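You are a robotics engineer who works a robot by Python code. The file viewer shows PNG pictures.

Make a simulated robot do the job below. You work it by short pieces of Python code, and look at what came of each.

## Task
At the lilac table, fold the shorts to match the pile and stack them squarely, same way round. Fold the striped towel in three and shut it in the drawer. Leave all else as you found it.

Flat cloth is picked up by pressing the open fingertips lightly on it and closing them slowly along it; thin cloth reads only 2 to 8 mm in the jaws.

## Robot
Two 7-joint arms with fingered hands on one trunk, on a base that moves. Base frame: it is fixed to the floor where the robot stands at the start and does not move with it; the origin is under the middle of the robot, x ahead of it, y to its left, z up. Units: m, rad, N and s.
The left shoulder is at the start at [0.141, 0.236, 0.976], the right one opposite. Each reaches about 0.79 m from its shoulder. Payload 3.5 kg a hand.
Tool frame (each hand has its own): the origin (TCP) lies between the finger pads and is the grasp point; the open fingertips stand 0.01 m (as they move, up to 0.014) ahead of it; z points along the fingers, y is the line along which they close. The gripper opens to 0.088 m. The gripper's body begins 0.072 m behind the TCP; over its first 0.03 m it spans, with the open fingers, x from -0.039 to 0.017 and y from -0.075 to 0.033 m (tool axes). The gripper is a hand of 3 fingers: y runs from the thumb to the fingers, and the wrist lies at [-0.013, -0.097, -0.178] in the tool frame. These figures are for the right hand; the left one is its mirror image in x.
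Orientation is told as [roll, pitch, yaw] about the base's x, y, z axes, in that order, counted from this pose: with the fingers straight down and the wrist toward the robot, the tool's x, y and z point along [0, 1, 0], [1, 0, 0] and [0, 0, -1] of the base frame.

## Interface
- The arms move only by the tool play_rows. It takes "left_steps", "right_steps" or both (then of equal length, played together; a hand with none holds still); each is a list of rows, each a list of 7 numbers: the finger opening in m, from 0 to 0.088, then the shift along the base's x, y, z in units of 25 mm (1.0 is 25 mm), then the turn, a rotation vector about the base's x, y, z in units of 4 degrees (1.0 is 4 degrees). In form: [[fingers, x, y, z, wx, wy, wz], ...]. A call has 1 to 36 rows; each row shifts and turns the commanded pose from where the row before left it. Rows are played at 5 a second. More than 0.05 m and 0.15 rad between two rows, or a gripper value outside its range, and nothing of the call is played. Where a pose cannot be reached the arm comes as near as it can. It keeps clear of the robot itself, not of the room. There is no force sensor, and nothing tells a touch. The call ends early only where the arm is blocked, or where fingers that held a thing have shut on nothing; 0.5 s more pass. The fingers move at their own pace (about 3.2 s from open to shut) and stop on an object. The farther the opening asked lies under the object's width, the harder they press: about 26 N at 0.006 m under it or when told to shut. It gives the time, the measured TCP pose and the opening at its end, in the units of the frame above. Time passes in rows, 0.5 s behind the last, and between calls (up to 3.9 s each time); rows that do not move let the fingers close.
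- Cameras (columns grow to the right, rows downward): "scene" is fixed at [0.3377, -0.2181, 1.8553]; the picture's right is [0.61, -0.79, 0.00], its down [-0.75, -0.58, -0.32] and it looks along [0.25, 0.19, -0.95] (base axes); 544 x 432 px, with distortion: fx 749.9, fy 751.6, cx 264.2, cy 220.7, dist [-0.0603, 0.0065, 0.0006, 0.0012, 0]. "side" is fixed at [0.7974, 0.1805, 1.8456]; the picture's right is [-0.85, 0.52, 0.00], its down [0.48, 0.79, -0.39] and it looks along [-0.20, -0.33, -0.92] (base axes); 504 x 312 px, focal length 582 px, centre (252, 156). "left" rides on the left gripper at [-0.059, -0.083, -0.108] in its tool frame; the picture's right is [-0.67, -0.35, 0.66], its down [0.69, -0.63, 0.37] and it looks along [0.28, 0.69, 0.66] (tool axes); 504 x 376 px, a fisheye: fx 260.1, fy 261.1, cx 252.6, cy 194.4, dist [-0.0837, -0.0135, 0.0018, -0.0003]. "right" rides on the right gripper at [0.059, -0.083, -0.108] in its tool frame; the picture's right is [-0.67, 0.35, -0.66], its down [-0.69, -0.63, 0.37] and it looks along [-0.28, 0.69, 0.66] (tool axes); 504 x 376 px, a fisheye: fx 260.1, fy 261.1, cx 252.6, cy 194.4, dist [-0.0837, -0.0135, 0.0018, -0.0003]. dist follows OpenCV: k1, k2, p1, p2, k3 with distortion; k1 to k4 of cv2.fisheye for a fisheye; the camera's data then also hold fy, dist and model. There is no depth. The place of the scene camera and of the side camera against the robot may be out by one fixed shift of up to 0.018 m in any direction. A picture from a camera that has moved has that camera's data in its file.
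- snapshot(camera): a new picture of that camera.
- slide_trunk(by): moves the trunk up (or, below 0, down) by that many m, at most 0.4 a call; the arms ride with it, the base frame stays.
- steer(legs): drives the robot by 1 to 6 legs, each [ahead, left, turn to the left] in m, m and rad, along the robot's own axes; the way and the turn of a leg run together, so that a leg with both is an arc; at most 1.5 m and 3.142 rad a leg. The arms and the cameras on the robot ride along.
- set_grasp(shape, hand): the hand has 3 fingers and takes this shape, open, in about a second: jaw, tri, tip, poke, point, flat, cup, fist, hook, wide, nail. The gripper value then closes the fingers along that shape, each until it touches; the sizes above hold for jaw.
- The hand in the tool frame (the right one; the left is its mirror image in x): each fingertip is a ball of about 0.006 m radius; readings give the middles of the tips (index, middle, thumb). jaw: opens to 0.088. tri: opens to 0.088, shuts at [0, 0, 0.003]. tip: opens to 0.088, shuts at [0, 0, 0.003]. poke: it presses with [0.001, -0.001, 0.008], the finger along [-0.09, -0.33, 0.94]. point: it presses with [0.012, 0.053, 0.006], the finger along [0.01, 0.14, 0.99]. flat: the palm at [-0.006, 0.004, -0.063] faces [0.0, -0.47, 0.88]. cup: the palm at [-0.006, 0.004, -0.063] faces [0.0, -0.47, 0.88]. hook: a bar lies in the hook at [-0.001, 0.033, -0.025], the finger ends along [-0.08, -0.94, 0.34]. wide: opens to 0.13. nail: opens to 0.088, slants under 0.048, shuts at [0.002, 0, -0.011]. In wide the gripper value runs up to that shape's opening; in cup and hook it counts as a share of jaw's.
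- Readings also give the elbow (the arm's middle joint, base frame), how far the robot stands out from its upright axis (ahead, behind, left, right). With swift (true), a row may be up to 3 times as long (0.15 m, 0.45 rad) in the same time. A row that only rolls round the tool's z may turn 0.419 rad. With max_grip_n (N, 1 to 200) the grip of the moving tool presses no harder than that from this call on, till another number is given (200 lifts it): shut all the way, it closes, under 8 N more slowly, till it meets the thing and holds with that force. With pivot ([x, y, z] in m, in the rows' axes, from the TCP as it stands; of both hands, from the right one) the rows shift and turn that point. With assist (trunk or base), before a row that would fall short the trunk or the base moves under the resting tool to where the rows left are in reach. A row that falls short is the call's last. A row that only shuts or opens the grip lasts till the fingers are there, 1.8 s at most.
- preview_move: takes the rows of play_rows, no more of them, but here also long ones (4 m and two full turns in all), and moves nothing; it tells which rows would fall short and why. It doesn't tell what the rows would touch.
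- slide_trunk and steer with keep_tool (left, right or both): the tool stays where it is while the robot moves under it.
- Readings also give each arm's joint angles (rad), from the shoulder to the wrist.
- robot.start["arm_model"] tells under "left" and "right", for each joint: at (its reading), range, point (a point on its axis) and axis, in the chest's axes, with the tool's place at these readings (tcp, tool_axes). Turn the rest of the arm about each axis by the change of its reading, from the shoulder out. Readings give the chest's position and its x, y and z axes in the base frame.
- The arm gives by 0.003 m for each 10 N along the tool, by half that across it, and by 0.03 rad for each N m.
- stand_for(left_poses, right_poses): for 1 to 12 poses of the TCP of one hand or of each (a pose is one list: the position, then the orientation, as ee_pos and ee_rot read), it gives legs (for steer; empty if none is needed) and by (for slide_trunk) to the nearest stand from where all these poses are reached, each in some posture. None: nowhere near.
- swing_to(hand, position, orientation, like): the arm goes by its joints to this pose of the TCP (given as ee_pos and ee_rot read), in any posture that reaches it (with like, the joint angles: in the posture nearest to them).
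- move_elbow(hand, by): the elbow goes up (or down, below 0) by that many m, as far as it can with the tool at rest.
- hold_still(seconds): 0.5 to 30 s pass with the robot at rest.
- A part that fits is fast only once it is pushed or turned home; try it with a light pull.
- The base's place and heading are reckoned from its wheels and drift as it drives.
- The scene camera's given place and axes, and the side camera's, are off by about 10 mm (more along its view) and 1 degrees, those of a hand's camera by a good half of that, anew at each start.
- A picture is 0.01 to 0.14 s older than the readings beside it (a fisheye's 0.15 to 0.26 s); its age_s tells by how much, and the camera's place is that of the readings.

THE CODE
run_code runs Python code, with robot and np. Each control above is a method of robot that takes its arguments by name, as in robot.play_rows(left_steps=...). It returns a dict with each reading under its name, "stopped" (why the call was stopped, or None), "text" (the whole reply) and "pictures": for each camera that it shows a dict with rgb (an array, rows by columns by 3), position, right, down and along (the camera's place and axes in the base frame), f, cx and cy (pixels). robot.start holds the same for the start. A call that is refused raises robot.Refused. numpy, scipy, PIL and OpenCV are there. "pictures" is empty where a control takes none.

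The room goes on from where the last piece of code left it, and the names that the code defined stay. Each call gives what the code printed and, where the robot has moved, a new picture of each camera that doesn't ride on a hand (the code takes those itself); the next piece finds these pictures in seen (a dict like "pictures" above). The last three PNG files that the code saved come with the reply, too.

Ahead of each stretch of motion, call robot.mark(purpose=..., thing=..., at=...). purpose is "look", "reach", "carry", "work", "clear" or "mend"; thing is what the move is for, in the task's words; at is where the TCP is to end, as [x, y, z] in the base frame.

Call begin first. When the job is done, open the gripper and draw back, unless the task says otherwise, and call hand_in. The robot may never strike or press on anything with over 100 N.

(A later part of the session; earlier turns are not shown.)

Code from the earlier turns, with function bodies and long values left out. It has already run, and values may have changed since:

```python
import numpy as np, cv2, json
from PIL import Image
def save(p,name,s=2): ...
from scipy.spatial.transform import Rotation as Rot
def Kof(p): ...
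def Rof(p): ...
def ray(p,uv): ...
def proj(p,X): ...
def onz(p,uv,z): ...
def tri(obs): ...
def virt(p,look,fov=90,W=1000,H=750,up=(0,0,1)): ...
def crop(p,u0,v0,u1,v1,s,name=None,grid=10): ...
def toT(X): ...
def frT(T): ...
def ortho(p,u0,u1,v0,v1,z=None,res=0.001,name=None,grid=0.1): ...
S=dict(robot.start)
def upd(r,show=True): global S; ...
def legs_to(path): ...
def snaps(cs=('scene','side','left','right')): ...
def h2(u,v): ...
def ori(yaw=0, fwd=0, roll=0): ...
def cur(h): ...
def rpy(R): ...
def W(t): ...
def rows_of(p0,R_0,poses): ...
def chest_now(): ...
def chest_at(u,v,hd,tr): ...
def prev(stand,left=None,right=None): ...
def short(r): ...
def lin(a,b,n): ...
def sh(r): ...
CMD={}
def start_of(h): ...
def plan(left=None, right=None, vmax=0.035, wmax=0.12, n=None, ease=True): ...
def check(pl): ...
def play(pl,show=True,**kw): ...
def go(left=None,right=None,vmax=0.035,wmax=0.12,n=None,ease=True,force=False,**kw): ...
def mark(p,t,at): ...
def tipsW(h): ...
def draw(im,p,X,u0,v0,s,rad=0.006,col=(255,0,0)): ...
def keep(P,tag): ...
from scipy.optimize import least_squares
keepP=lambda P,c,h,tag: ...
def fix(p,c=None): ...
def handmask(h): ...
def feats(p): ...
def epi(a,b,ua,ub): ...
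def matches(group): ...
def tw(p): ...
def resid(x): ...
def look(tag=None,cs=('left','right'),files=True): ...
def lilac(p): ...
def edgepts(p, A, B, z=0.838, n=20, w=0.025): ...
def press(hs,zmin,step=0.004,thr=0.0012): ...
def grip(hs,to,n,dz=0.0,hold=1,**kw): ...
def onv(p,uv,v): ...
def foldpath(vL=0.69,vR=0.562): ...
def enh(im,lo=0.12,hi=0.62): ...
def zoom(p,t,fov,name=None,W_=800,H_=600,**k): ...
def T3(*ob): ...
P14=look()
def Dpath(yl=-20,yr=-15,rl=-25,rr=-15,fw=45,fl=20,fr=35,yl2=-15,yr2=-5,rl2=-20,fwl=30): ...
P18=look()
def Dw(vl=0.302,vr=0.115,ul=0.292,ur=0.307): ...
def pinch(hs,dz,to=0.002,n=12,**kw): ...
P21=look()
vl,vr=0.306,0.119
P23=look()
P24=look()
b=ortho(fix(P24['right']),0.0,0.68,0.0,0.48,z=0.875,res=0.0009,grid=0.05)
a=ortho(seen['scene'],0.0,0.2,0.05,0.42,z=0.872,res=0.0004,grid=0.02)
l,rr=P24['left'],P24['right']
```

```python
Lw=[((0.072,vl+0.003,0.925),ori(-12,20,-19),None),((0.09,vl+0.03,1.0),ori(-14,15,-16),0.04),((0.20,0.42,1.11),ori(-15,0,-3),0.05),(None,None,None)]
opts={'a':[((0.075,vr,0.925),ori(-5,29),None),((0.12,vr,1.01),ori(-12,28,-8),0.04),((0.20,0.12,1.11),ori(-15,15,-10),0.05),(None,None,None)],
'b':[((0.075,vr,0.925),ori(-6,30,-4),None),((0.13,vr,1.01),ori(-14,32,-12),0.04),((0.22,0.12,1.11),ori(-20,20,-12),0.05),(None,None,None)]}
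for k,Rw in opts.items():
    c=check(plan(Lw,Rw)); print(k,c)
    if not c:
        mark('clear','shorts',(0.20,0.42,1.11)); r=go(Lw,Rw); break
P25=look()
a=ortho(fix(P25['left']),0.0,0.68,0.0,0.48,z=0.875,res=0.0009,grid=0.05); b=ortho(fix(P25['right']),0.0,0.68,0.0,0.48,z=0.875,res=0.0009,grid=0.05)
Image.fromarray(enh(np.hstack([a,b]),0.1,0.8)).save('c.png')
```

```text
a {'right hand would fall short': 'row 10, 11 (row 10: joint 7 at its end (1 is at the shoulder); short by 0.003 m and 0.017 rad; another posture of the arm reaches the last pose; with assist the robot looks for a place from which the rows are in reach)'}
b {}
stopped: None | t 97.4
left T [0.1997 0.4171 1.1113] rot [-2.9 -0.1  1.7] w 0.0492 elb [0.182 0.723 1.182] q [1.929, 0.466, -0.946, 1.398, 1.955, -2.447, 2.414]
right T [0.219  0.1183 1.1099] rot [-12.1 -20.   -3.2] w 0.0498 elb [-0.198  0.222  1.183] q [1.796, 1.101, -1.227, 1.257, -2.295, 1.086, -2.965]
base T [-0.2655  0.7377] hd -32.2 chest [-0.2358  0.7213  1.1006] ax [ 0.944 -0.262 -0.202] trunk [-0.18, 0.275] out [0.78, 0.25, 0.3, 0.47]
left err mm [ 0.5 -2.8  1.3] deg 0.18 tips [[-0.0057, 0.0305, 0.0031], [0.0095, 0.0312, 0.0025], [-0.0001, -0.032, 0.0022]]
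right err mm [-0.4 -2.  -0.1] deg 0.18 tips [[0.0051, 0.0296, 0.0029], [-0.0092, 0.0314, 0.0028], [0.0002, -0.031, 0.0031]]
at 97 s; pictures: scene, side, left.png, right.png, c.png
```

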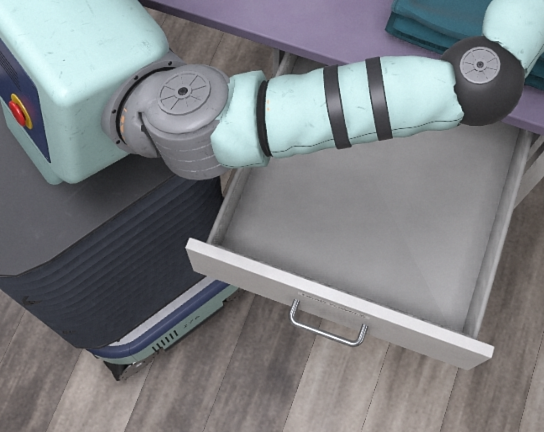

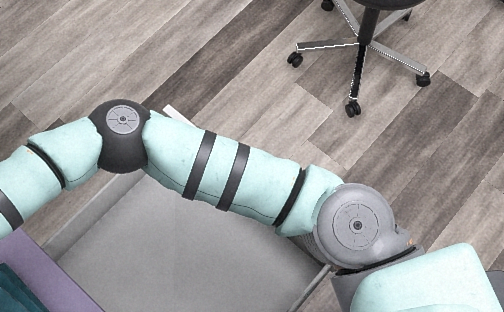

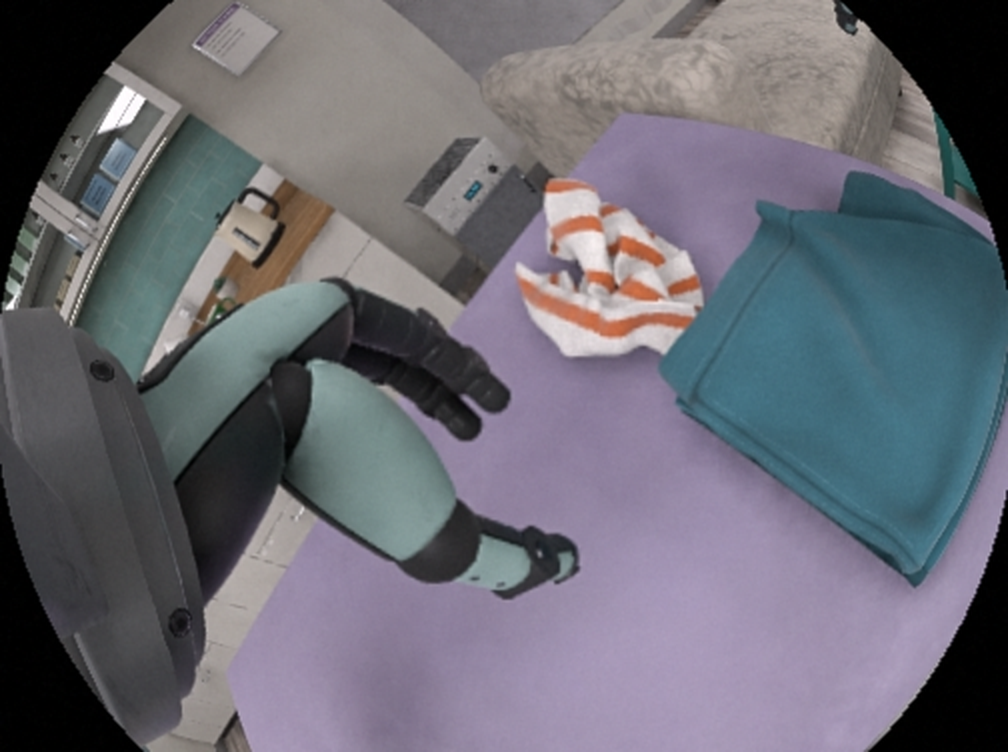

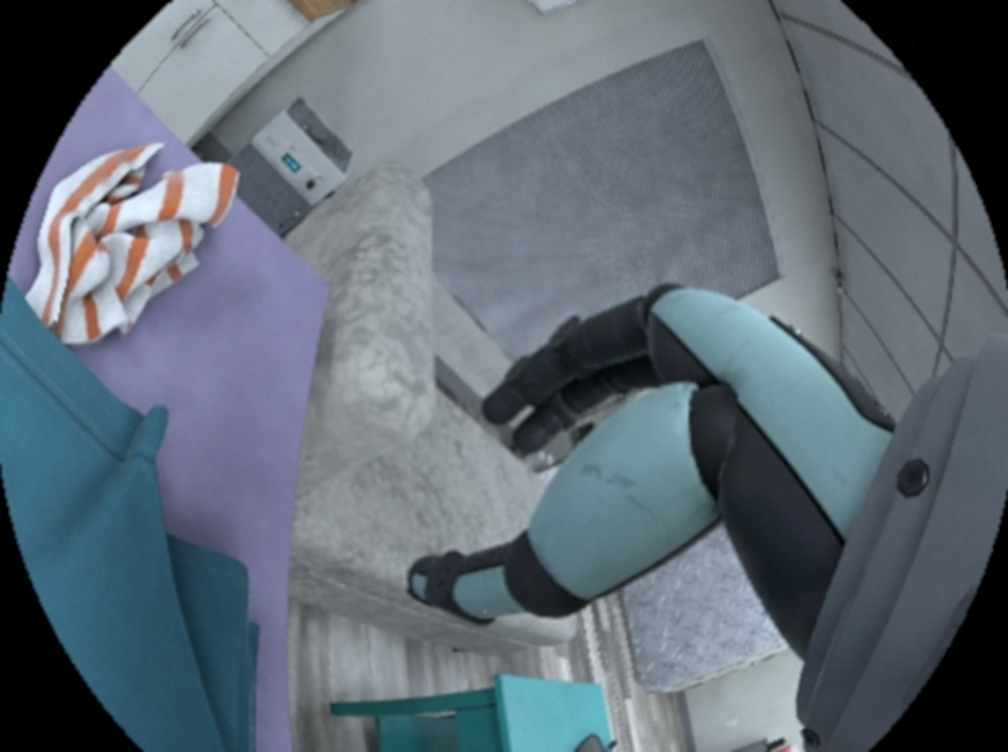

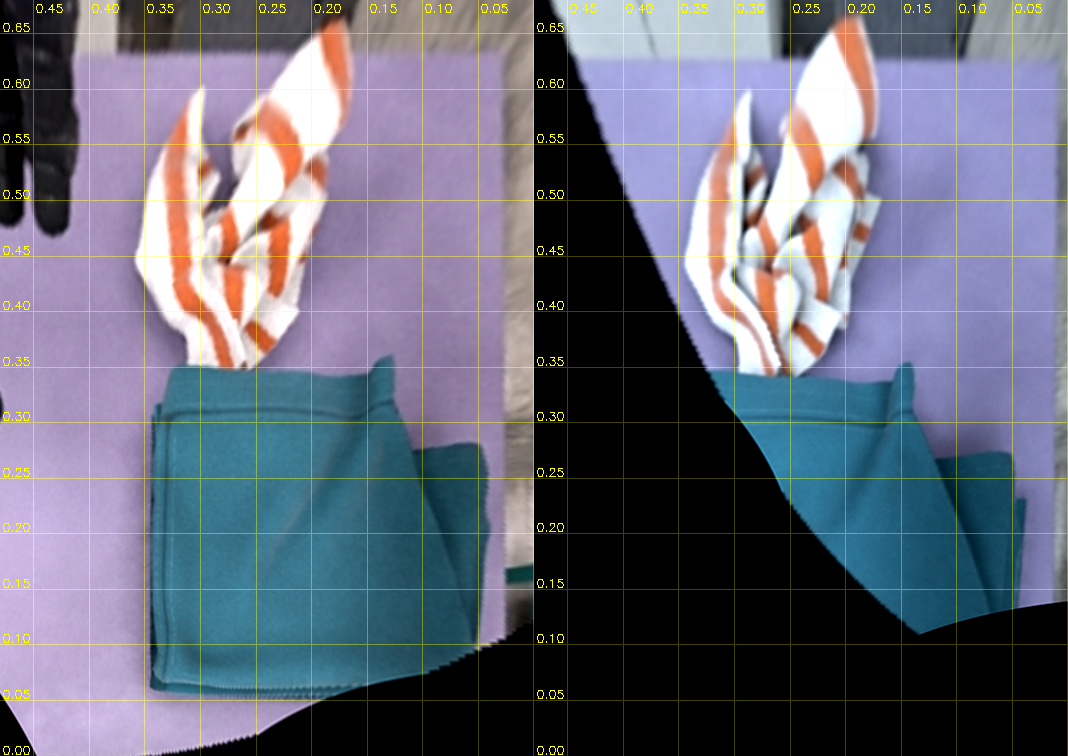

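```python
l,rr=P25['left'],P25['right']
crop(l,245,80,365,190,8,'a.png'); crop(rr,0,60,130,185,8,'b.png')
Image.fromarray(np.hstack([zoom(P14['left'],(0.45,0.3,0.87),32,W_=700,H_=400,lo=0.1,hi=0.95),zoom(P21['right'],(0.45,0.3,0.87),36,W_=500,H_=400,lo=0.1,hi=0.95)])).save('c.png')
```

```text
at 97 s; pictures: a.png, b.png, c.png
```

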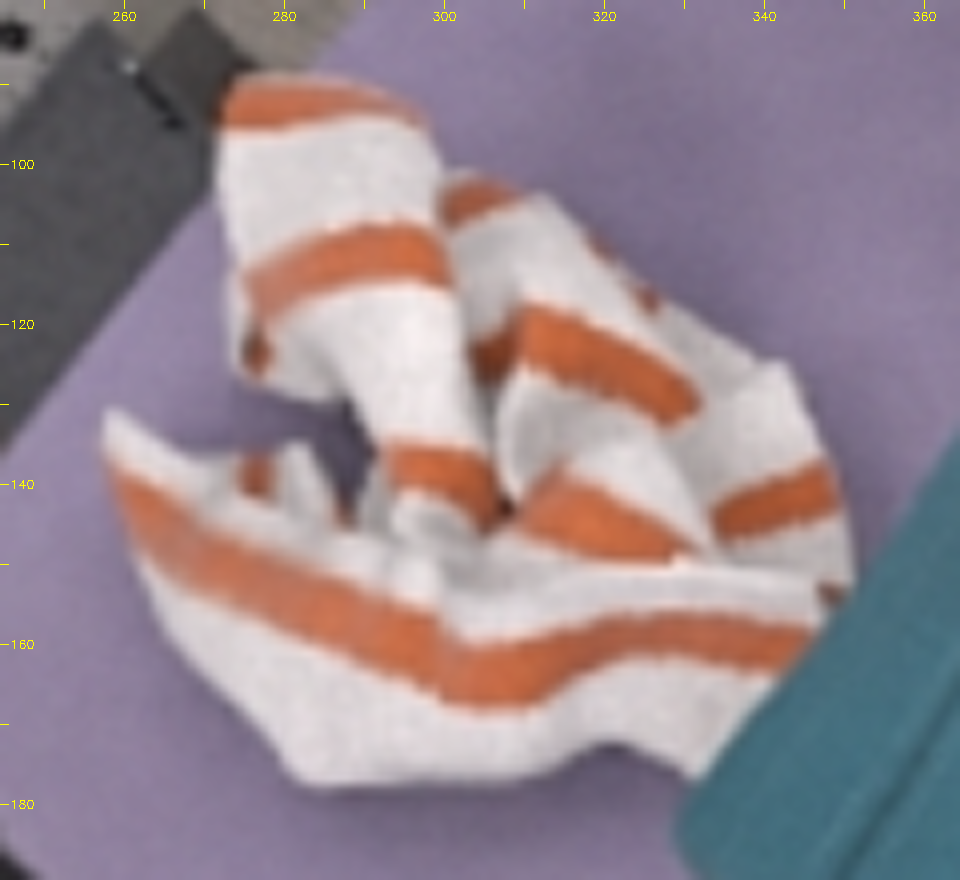

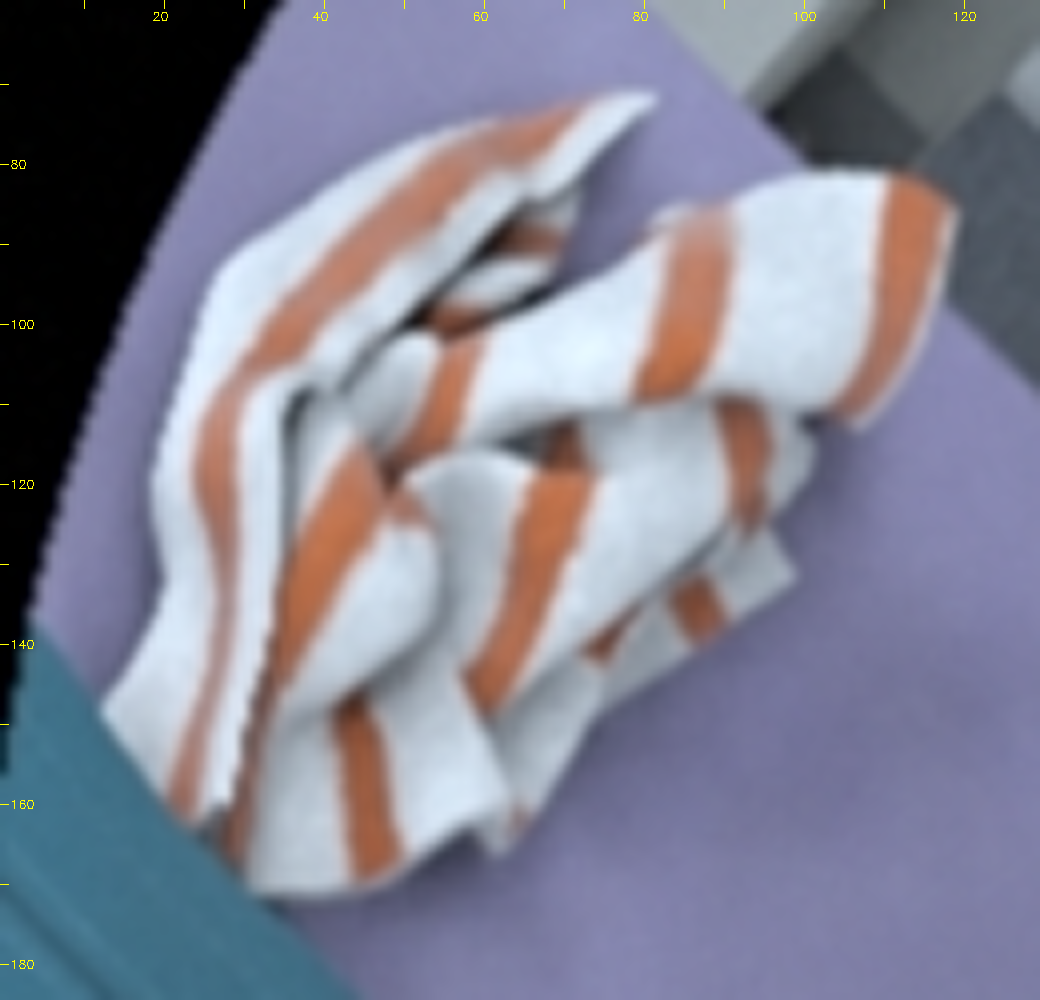

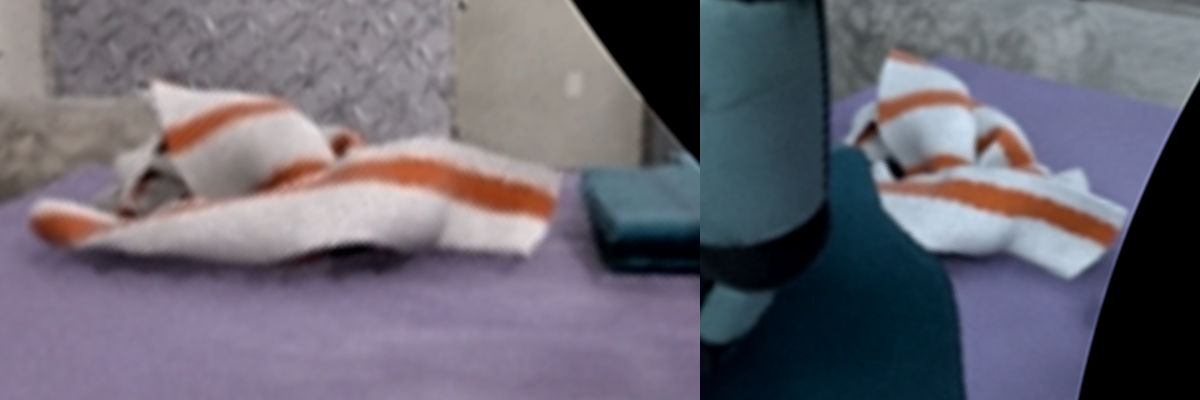

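```python
def t3(*ob):
    X,e=tri([(fix(p),uv) for p,uv in ob]); return toT(X)[0].round(4),e
def curve3(pa,ptsa,pb,curveb):
    # match points in view a with a polyline in view b
    cb=np.array(curveb,float); s=np.r_[0,np.cumsum(np.linalg.norm(np.diff(cb,axis=0),axis=1))]; ss=np.linspace(0,s[-1],400); cb=np.c_[np.interp(ss,s,cb[:,0]),np.interp(ss,s,cb[:,1])]
    for a in ptsa:
        e=np.abs(epi(fix(pa),fix(pb),np.repeat([a],400,0),cb)); i=e.argmin(); print(a,cb[i].round(1),*t3((pa,a),(pb,cb[i])))
print('A',t3((l,(258,131)),(rr,(81,72))))
print('tall tip',t3((l,(274,90)),(rr,(118,85))))
print('edge'); curve3(l,[(272,139),(285,145),(297,149),(305,153),(318,151),(330,150),(345,151)],rr,[(81,72),(68,83),(52,96),(42,107),(36,109),(34,125),(32,145),(29,160)])
print('stripe'); curve3(l,[(270,149),(285,155),(298,161),(308,164),(320,159),(332,158),(342,160)],rr,[(72,74),(60,79),(47,90),(35,102),(28,111),(26,120),(27,135),(25,150),(22,161)])
print('left fold'); curve3(l,[(282,177),(305,177),(321,172)],rr,[(45,80),(27,93),(21,110),(18,120),(20,133),(12,148)])
print('B',T3((P14['left'],(419,40)),(P18['right'],(765,731))),T3((P14['left'],(431,65)),(P18['right'],(715,707))))
```

```text
A (array([0.6365, 0.2915, 0.8497]), [0.0008, 0.0008])
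tall tip (array([0.6065, 0.1952, 0.9088]), [0.0003, 0.0003])
edge
(272, 139) [67.7 83.2] [0.5721 0.2943 0.85  ] [0.0, 0.0]
(285, 145) [55.5 93.2] [0.5091 0.2965 0.8622] [0.0001, 0.0001]
(297, 149) [ 45.7 102.9] [0.4607 0.2957 0.8736] [0.0, 0.0]
(305, 153) [ 37.2 108.6] [0.425  0.2989 0.8859] [0.0001, 0.0001]
(318, 151) [ 34.4 121.7] [0.3983 0.2857 0.8901] [0.0001, 0.0001]
(330, 150) [ 32.9 136. ] [0.381  0.2727 0.8854] [0.0, 0.0]
(345, 151) [ 30.  155.1] [0.3587 0.2595 0.8773] [0.0, 0.0]
stripe
(270, 149) [58.  80.7] [0.5552 0.3178 0.8501] [0.0001, 0.0001]
(285, 155) [44.8 92.2] [0.4863 0.3166 0.8657] [0.0001, 0.0001]
(298, 161) [ 33.8 103.6] [0.4404 0.3158 0.8723] [0.0, 0.0]
(308, 164) [ 27.4 113.6] [0.4138 0.3118 0.8738] [0.0, 0.0]
(320, 159) [ 26.3 124.1] [0.3858 0.2965 0.8875] [0.0, 0.0]
(332, 158) [ 26.4 139.9] [0.3758 0.2809 0.8744] [0.0, 0.0]
(342, 160) [ 24.1 153.3] [0.3632 0.2724 0.8636] [0.0, 0.0]
left fold
(282, 177) [28.2 92.1] [0.4773 0.3558 0.8438] [0.0, 0.0]
(305, 177) [ 19.8 114. ] [0.4205 0.3319 0.8514] [0.0, 0.0]
(321, 172) [ 19.7 131. ] [0.3961 0.308  0.8513] [0.0, 0.0]
B (array([0.3418, 0.2497, 0.8748]), [0.0038, 0.0038]) (array([0.3585, 0.2945, 0.843 ]), [0.0003, 0.0003])
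at 97 s; pictures: none, as the robot has not moved
```

```python
for y,f,ro in((-80,10,15),(-75,15,15),(-70,20,10),(-65,20,5),(-80,15,25)):
    pl=plan(left=[((0.36,0.36,1.03),ori(y*.8,f*.7,ro*.7),0.042),((0.425,0.308,0.93),ori(y,f,ro),0.04),((0.43,0.305,0.868),None,None)])
    print(y,f,ro,{k:v[:120] for k,v in check(pl).items()})
```

```text
-80 10 15 {'left hand would fall short': 'row 10, 11, 12, 13 (row 10: the arm is stretched; short by 0.004 m and 0.0 rad; the last pose is in reach with the trunk'}
-75 15 15 {'left hand would fall short': 'row 11, 12, 13 (row 11: the arm is stretched; short by 0.024 m and 0.052 rad; the last pose is in reach with the trunk m'}
-70 20 10 {'left hand would fall short': 'row 10, 11, 12, 13 (row 10: the arm is stretched; short by 0.006 m and 0.017 rad; the last pose is in reach with the tru'}
-65 20 5 {'left hand would fall short': 'row 10, 11, 12, 13 (row 10: the arm is stretched; short by 0.014 m and 0.017 rad; the last pose is in reach with the tru'}
-80 15 25 {'left hand would fall short': 'row 12, 13, 14, 15 (row 12: the arm is stretched; short by 0.012 m and 0.017 rad; the last pose is in reach with the tru'}
at 97 s; pictures: scene, side
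```

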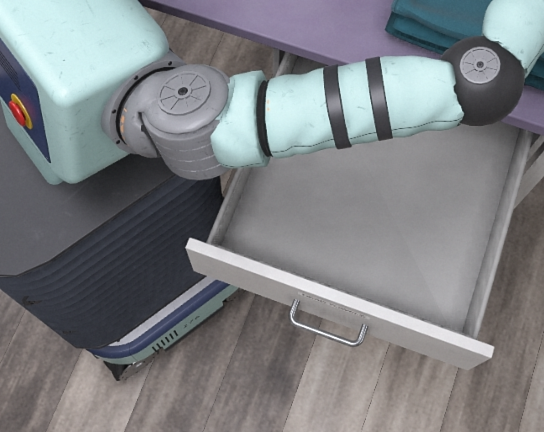

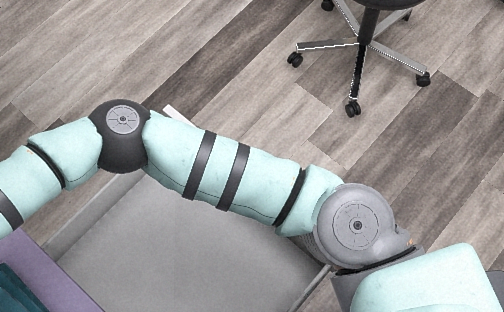

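```python
for y,f,ro in((-70,25,10),(-65,28,8),(-72,22,18),(-75,25,15)):
    pl=plan(left=[((0.36,0.36,1.03),ori(y*.8,f*.7,ro*.7),0.042),((0.418,0.31,0.93),ori(y,f,ro),0.04),((0.425,0.303,0.863),None,None),((0.44,0.36,0.89),ori(y,f,ro*.7),None),((0.43,0.55,0.89),ori(-55,15,0),None),((0.33,0.70,0.88),ori(-20,10),None),((0.20,0.72,0.87),ori(0,10),None)],vmax=0.045,wmax=0.14)
    print(y,f,ro,{k:v[:120] for k,v in check(pl).items()})
```

```text
-70 25 10 {'left hand would fall short': 'row 11, 12, 26, 27, 28 (row 11: the arm is stretched; short by 0.041 m and 0.035 rad; the last pose is in reach with the'}
-65 28 8 {'left hand would fall short': 'row 10, 11, 24, 25, 26 (row 10: the arm is stretched; short by 0.021 m and 0.017 rad; the last pose is in reach with the'}
-72 22 18 {'left hand would fall short': 'row 10, 11, 12, 25, 26, 27 (row 10: the arm is stretched; short by 0.004 m and 0.0 rad; the last pose is in reach with t'}
-75 25 15 {'left hand would fall short': 'row 11, 12, 25, 26, 27 (row 11: the arm is stretched; short by 0.04 m and 0.035 rad; the last pose is in reach with the '}
at 97 s; pictures: scene, side
```

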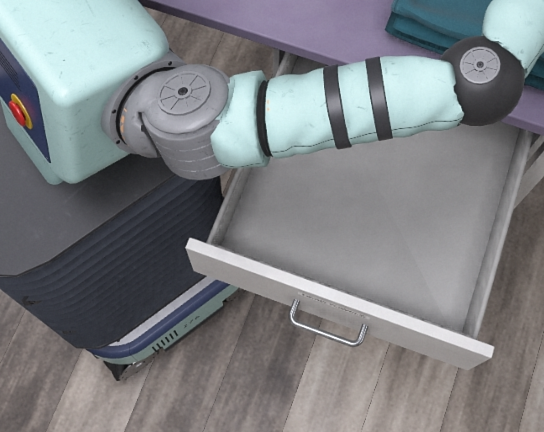

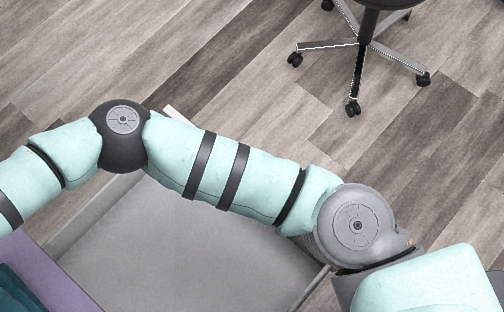

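```python
AM={h:{k:np.array(v) for k,v in robot.start['arm_model'][h].items()} for h in('left','right')}
def fk(h,q):
    m=AM[h]; R=np.eye(3); t=np.zeros(3); pts=[]; axs=[]
    for i in range(7):
        a=m['axis'][i]/np.linalg.norm(m['axis'][i]); p=m['point'][i]; pts.append(R@p+t); axs.append(R@a)
        Ri=Rot.from_rotvec(a*(q[i]-m['at'][i])).as_matrix(); t=t+R@(p-Ri@p); R=R@Ri
    return R@m['tcp']+t,R@m['tool_axes'].T,np.array(pts),np.array(axs)
def ik(h,t,R,q0,chest=None,w=0.002,q4min=None):
    c,C=chest or chest_now(); p=C.inv().apply(W(t)-c); Rt=(C.inv()*R).as_matrix(); lo,hi=AM[h]['range'].T.copy(); lo+=0.03; hi-=0.03
    if q4min: lo[3]=q4min
    q0=np.clip(q0,lo+1e-3,hi-1e-3)
    def f(q):
        x,M,_,_=fk(h,q); return np.r_[x-p,0.2*Rot.from_matrix(M@Rt.T).as_rotvec(),w*(q-q0)]
    s=least_squares(f,q0,bounds=(lo,hi)); x,M,pts,_=fk(h,s.x)
    return s.x,np.linalg.norm(s.fun[:6]),toT(c+C.apply(pts))
c,C=chest_now()
for h in('left','right'):
    x,M,pts,_=fk(h,S[h+'_joint angles']); print(h,c+C.apply(x)-cur(h)[0],toT(c+C.apply(pts))[[1,3,5]].round(3).tolist())
q0=np.array([1.4,0.4,-0.7,0.9,1.0,-1.3,0.5])
for st in [None,(-0.2655,0.7377,-32,0.05),(-0.262,0.735,-45,0.1),(-0.262,0.735,-45,0.06)]:
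    ch=None if st is None else chest_at(*st)
    for y,f,ro in((-70,10,10),(-70,20,10),(-65,28,8),(-60,35,0)):
        q,e,pts=ik('left',(0.425,0.303,0.863),ori(y,f,ro),q0,ch); print(st,y,f,ro,q.round(2),round(e,4),pts[3].round(2))
```

```text
left [-0.0045  0.0013  0.0035] [[-0.063, 0.887, 1.115], [0.181, 0.722, 1.182], [0.107, 0.467, 1.291]]
right [-0.0042  0.0019  0.004 ] [[-0.31, 0.493, 1.112], [-0.198, 0.221, 1.182], [0.081, 0.196, 1.246]]
None -70 10 10 [ 1.62  0.12 -0.96  0.2   1.43 -0.58 -0.22] 0.0447 [0.14 0.67 1.06]
None -70 20 10 [ 1.58  0.12 -0.82  0.2   1.41 -0.43 -0.39] 0.0302 [0.14 0.67 1.05]
None -65 28 8 [ 1.54  0.1  -0.78  0.2   1.35 -0.27 -0.39] 0.0197 [0.14 0.67 1.04]
None -60 35 0 [ 1.48  0.08 -0.4   0.2   1.51 -0.22 -0.84] 0.0165 [0.14 0.68 1.03]
(-0.2655, 0.7377, -32, 0.05) -70 10 10 [ 1.82  0.16 -0.67  0.2   1.26 -0.83 -0.16] 0.0145 [0.16 0.64 1.03]
(-0.2655, 0.7377, -32, 0.05) -70 20 10 [ 1.69  0.22 -0.6   0.43  1.12 -0.74 -0.1 ] 0.0002 [0.18 0.67 1.  ]
(-0.2655, 0.7377, -32, 0.05) -65 28 8 [ 1.56  0.3  -0.68  0.7   0.89 -0.64  0.24] 0.0 [0.2  0.7  0.96]
(-0.2655, 0.7377, -32, 0.05) -60 35 0 [ 1.48  0.32 -0.63  0.78  0.83 -0.5   0.3 ] 0.0 [0.2  0.71 0.94]
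(-0.262, 0.735, -45, 0.1) -70 10 10 [ 1.41  0.48 -0.59  0.66  1.1  -0.95  0.09] 0.0 [0.21 0.66 1.02]
(-0.262, 0.735, -45, 0.1) -70 20 10 [ 1.28  0.56 -0.61  0.88  0.99 -0.77  0.19] 0.0 [0.22 0.69 0.99]
(-0.262, 0.735, -45, 0.1) -65 28 8 [ 1.19  0.57 -0.58  1.    0.73 -0.65  0.41] 0.0 [0.22 0.71 0.96]
(-0.262, 0.735, -45, 0.1) -60 35 0 [ 1.11  0.54 -0.48  1.03  0.67 -0.51  0.41] 0.0 [0.21 0.72 0.94]
(-0.262, 0.735, -45, 0.06) -70 10 10 [ 1.44  0.58 -0.56  0.9   1.11 -1.15  0.26] 0.0 [0.24 0.67 0.97]
(-0.262, 0.735, -45, 0.06) -70 20 10 [ 1.32  0.64 -0.54  1.08  0.99 -0.96  0.32] 0.0 [0.24 0.7  0.94]
(-0.262, 0.735, -45, 0.06) -65 28 8 [ 1.22  0.63 -0.5   1.19  0.77 -0.85  0.49] 0.0 [0.24 0.71 0.92]
(-0.262, 0.735, -45, 0.06) -60 35 0 [ 1.13  0.6  -0.41  1.22  0.69 -0.71  0.5 ] 0.0 [0.23 0.72 0.9 ]
at 97 s; pictures: none, as the robot has not moved
```

```python
mark('reach','striped towel',(0.42,0.305,0.93))
L=legs_to([(-0.264,0.745,-45)]); print(L)
r=upd(robot.steer(legs=L)); CMD.clear()
r=go(left=[((0.32,0.32,1.05),ori(-58,8,6),0.042),((0.42,0.307,0.935),ori(-70,15,10),0.04),(None,None,None)])
P26=look()
```

```text
[[-0.003380957094009267, 0.006662321987933973, -0.22267350756638954]]
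stopped: None | t 99.2
left T [0.1193 0.3313 1.111 ] rot [ -3.   -0.2 -10.9] w 0.0492 elb [0.168 0.633 1.182] q [1.927, 0.466, -0.946, 1.4, 1.955, -2.447, 2.414]
right T [0.0732 0.0356 1.1096] rot [-12.1 -20.  -15.8] w 0.0498 elb [-0.311  0.227  1.183] q [1.794, 1.101, -1.227, 1.257, -2.295, 1.086, -2.964]
base T [-0.2629  0.7488] hd -44.7 chest [-0.2393  0.7232  1.1007] ax [ 0.864 -0.462 -0.202] trunk [-0.18, 0.274] out [0.78, 0.25, 0.3, 0.47]
stopped: None | t 102.8
left T [0.419  0.3075 0.935 ] rot [  9.9 -15.  -53.4] w 0.0399 elb [0.215 0.687 1.049] q [1.438, 0.543, -0.649, 0.78, 1.143, -0.972, 0.195]
right T [0.0736 0.0359 1.1097] rot [-12.1 -20.  -15.8] w 0.0498 elb [-0.312  0.228  1.183] q [1.794, 1.103, -1.227, 1.258, -2.295, 1.086, -2.964]
base T [-0.2628  0.7488] hd -44.7 chest [-0.2384  0.7234  1.1006] ax [ 0.864 -0.462 -0.202] trunk [-0.18, 0.274] out [0.84, 0.25, 0.37, 0.47]
left err mm [-1.1  0.2  0. ] deg 0.09 tips [[-0.0053, 0.0258, 0.0035], [0.0085, 0.026, 0.0032], [-0.0003, -0.0265, 0.0026]]
at 103 s; pictures: scene, side, left.png, right.png
```

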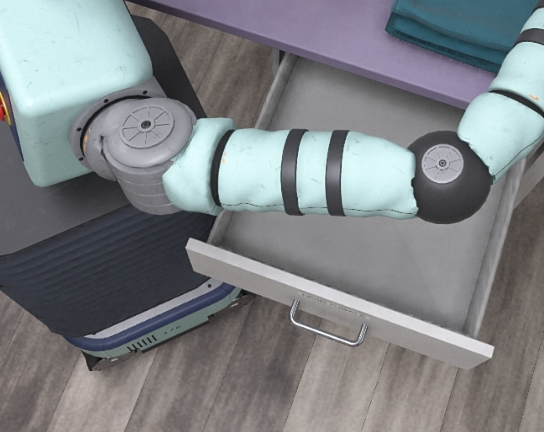

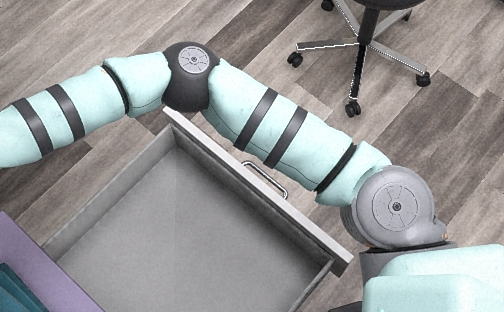

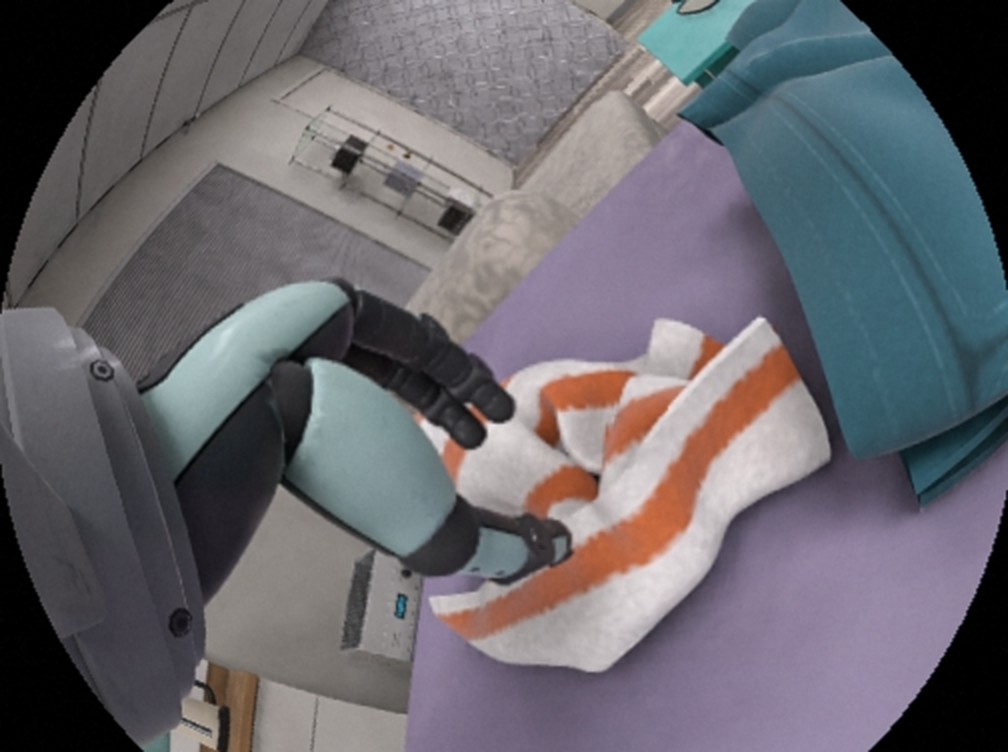

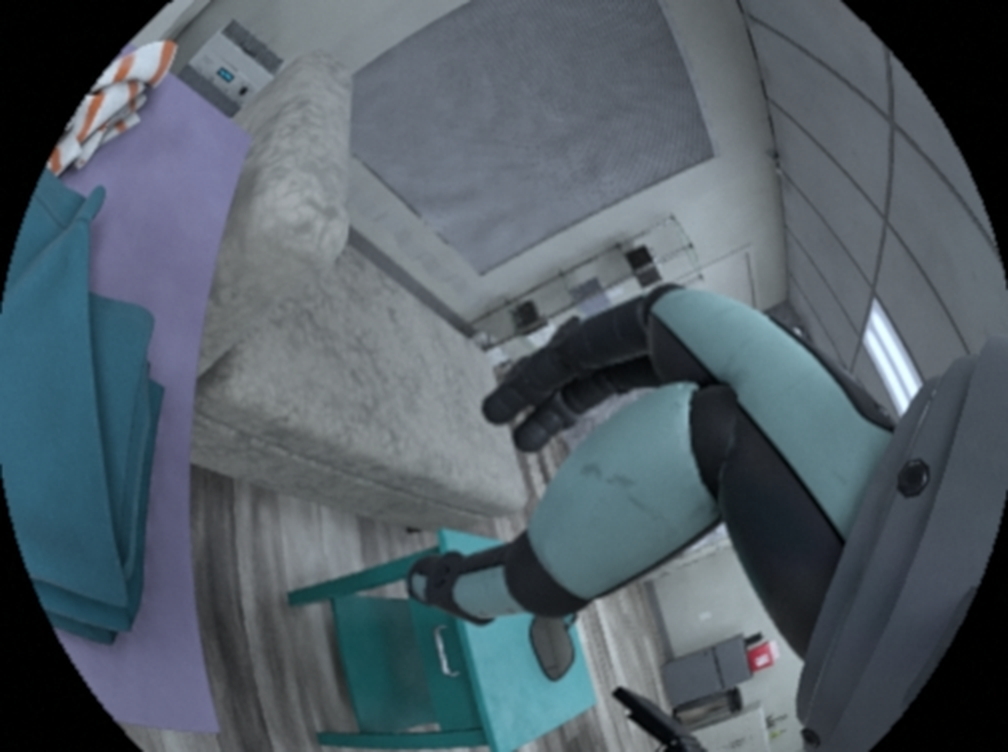

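```python
l2=P26['left']
print('A',T3((l2,(429,599)),(P25['left'],(516.5,262.5)),(P25['right'],(162.5,144.5))))
print('B',T3((l2,(763,316)),(P14['left'],(419,40))))
print('left fold pt',T3((l2,(602,672)),(P25['left'],(564.5,355))))
curve3(l2,[h2(*p) for p in [(560,525),(598,497),(610,468),(650,425),(700,372)]],P25['right'],[(81,72),(68,83),(52,96),(42,107),(36,109),(34,125),(32,145),(29,160)])
print('shorts waist left',T3((l2,(853,457)),(P25['left'],(660,371))))
print('pile top waist left',T3((l2,(898,453)),(P25['left'],(676,399))))
print('pile low waist left',T3((l2,(921,506)),(P25['left'],(682,413))))
print('hem corner',T3((P26['right'],(152,313)),(P25['right'],(247,565))),'pile hem',T3((P26['right'],(164,385)),(P25['right'],(259,626))))
```

```text
A (array([0.6186, 0.2908, 0.8622]), [0.0024, 0.0038, 0.0021])
B (array([0.3453, 0.2552, 0.8747]), [0.0055, 0.0055])
left fold pt (array([0.4397, 0.3593, 0.8796]), [0.0012, 0.0012])
(279.75, 262.25) [ 48.1 100.3] [0.459  0.2935 0.8832] [0.0001, 0.0001]
(298.75, 248.25) [ 41.2 107.3] [0.431  0.2938 0.8883] [0.0, 0.0]
(304.75, 233.75) [ 38.  108.3] [0.4126 0.2946 0.9002] [0.0001, 0.0001]
(324.75, 212.25) [ 34.7 119.2] [0.3944 0.2865 0.8986] [0.0, 0.0]
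(349.75, 185.75) [ 32.8 136.8] [0.3759 0.2713 0.8902] [0.0, 0.0]
shorts waist left (array([0.3341, 0.3285, 0.891 ]), [0.0003, 0.0003])
pile top waist left (array([0.3203, 0.3333, 0.8752]), [0.0053, 0.0053])
pile low waist left (array([0.3224, 0.3389, 0.846 ]), [0.0019, 0.0019])
hem corner (array([0.2615, 0.0666, 0.901 ]), [0.0006, 0.0006]) pile hem (array([0.2331, 0.0321, 0.868 ]), [0.0006, 0.0006])
at 103 s; pictures: none, as the robot has not moved
```

```python
mark('reach','striped towel',(0.432,0.305,0.868))
r=go(left=[((0.432,0.304,0.90),None,None),((0.432,0.304,0.868),None,None)],vmax=0.015)
if r:
    mark('work','striped towel',(0.432,0.305,0.868))
    r=grip(['left'],0.0,8,max_grip_n=8)
P27=look(cs=('left',))
```

```text
stopped: None | t 104.6
left T [0.4322 0.3035 0.8671] rot [  9.9 -15.  -53.4] w 0.0399 elb [0.193 0.662 1.036] q [1.435, 0.426, -0.634, 0.483, 1.166, -0.745, -0.08]
right T [0.0735 0.0358 1.1097] rot [-12.1 -20.  -15.8] w 0.0498 elb [-0.312  0.228  1.183] q [1.794, 1.103, -1.227, 1.258, -2.297, 1.086, -2.964]
base T [-0.2629  0.7488] hd -44.7 chest [-0.2385  0.7233  1.1007] ax [ 0.864 -0.462 -0.202] trunk [-0.18, 0.274] out [0.85, 0.25, 0.33, 0.47]
left err mm [ 0.4 -0.4 -0.9] deg 0.09 tips [[-0.0053, 0.0258, 0.0035], [0.0085, 0.026, 0.0032], [-0.0003, -0.0265, 0.0026]]
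stopped: None | t 107.7
left T [0.432  0.305  0.8677] rot [  9.9 -15.  -53.4] w 0.0125 elb [0.195 0.666 1.034] q [1.424, 0.436, -0.637, 0.515, 1.157, -0.754, -0.056]
right T [0.0737 0.0358 1.1097] rot [-12.1 -20.  -15.8] w 0.0498 elb [-0.312  0.228  1.183] q [1.794, 1.103, -1.227, 1.258, -2.295, 1.086, -2.964]
base T [-0.2628  0.7488] hd -44.7 chest [-0.2384  0.7234  1.1007] ax [ 0.864 -0.462 -0.202] trunk [-0.18, 0.274] out [0.85, 0.25, 0.34, 0.47]
left err mm [-0.2  1.  -0.3] deg 0.09 tips [[-0.0051, 0.0102, 0.0029], [0.0084, 0.0131, 0.0027], [0.0, -0.0088, 0.0015]]
at 108 s; pictures: scene, side, left.png
```

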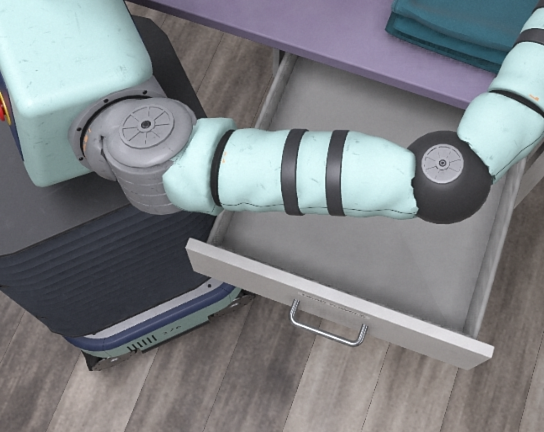

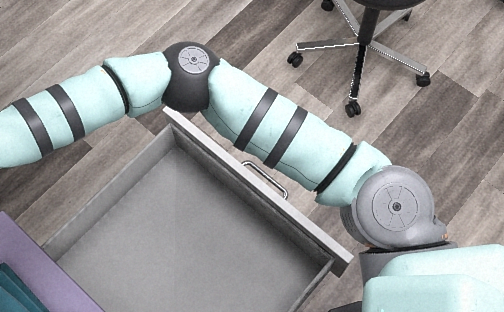

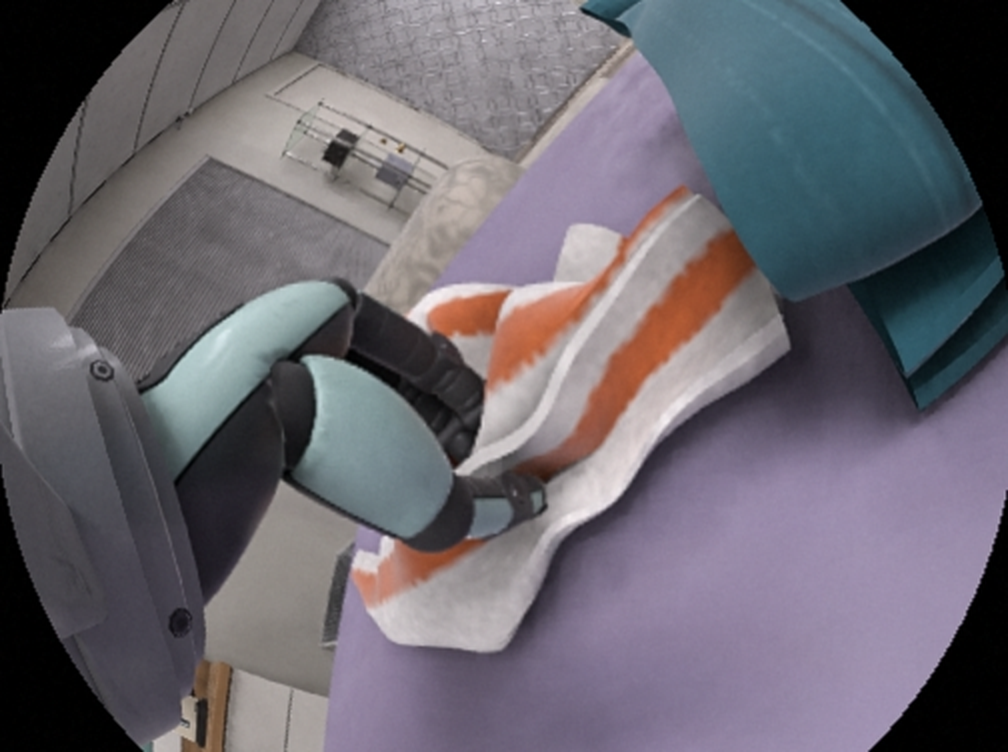

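```python
Lw=[((0.44,0.345,0.878),ori(-70,15,10),None),((0.445,0.50,0.878),ori(-58,12,6),None),((0.39,0.66,0.876),ori(-25,8,2),None),((0.28,0.725,0.87),ori(12,5,0),None)]
Rw=[((0.075,0.06,1.11),None,None),((0.09,0.15,1.11),ori(-30,20,-10),None),((0.11,0.28,1.10),ori(-28,15,-6),None),((0.13,0.38,1.09),ori(-25,10,-3),None)]
pl=plan(Lw,Rw,vmax=0.025); print(len(pl['left'][0]),check(pl))
mark('carry','striped towel',(0.28,0.725,0.87))
r=go(Lw,Rw,vmax=0.025)
P28=look()
```

```text
23 {}
stopped: None | t 113.5
left T [0.2795 0.726  0.8694] rot [ 0.  -4.9 28.4] w 0.0112 elb [0.229 0.997 1.051] q [0.585, 1.41, -0.55, 2.445, 1.632, -2.452, 2.941]
right T [0.1293 0.3789 1.0897] rot [ -3.2 -10.1  -8.4] w 0.0498 elb [-0.225  0.27   1.223] q [2.002, 0.813, -1.253, 1.833, -2.459, 1.599, -2.428]
base T [-0.2629  0.7488] hd -44.7 chest [-0.239   0.7261  1.1026] ax [ 0.864 -0.463 -0.198] trunk [-0.18, 0.274] out [0.59, 0.25, 0.59, 0.36]
left err mm [-0.8  0.8 -0.6] deg 0.2 tips [[-0.0047, 0.0082, 0.0018], [0.0089, 0.0125, 0.0031], [0.0035, -0.0092, 0.0014]]
right err mm [-0.3 -1.2 -0.3] deg 0.23 tips [[0.0051, 0.0296, 0.0029], [-0.0092, 0.0314, 0.0028], [0.0002, -0.031, 0.0031]]
at 114 s; pictures: scene, side, left.png, right.png
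```

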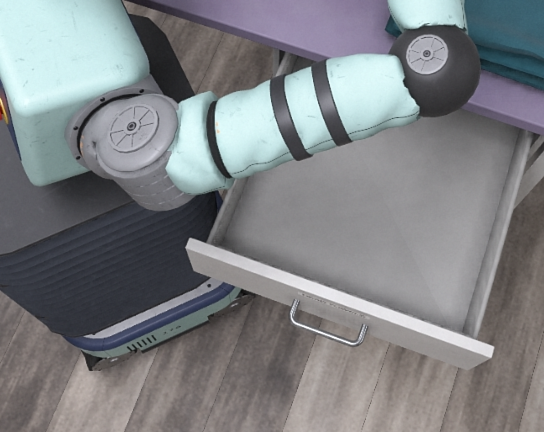

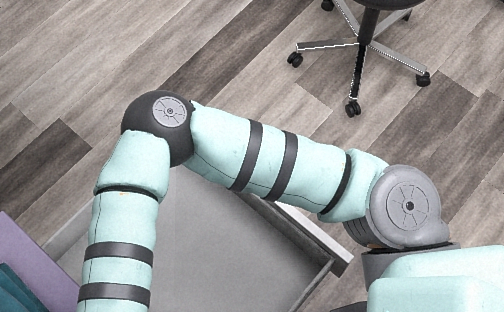

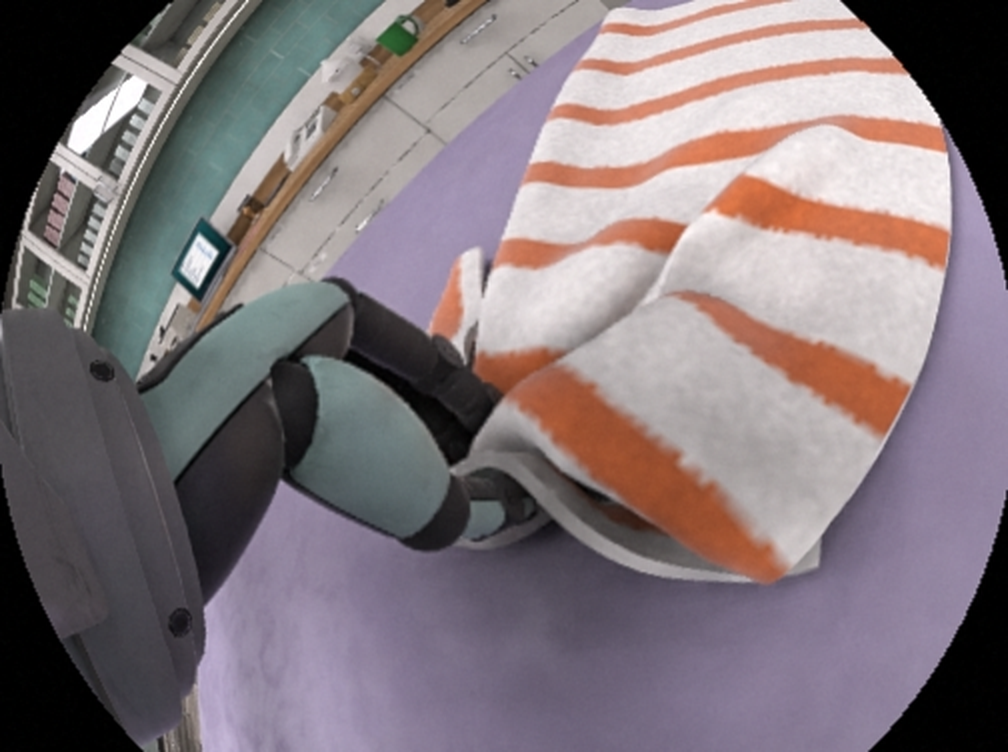

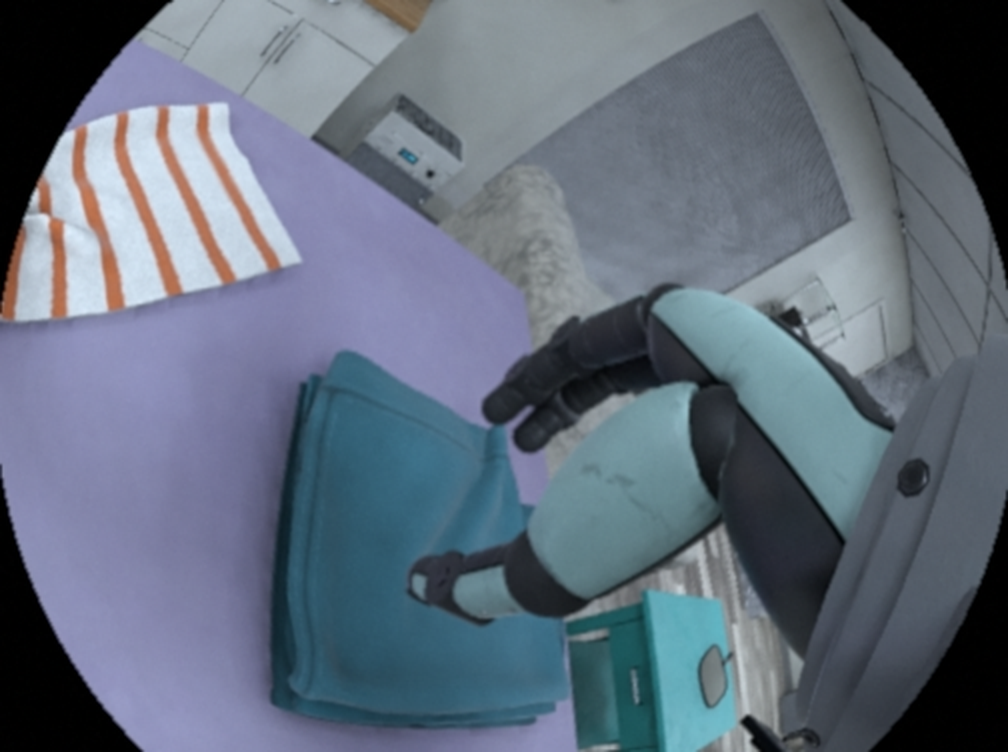

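```python
a=ortho(fix(P28['left']),0.1,0.72,0.35,1.0,z=0.846,res=0.0011,grid=0.05); b=ortho(fix(P28['right']),0.1,0.72,0.35,1.0,z=0.846,res=0.0011,grid=0.05)
Image.fromarray(np.hstack([a,b])).save('a.png')
print(toT(onz(fix(P28['right']),[h2(226,102),h2(301,261)],0.845)))
crop(P28['left'],200,100,480,310,4,'b.png');
```

```text
[[0.6442 0.555  0.845 ]
 [0.4586 0.3664 0.845 ]]
at 114 s; pictures: a.png, b.png
```

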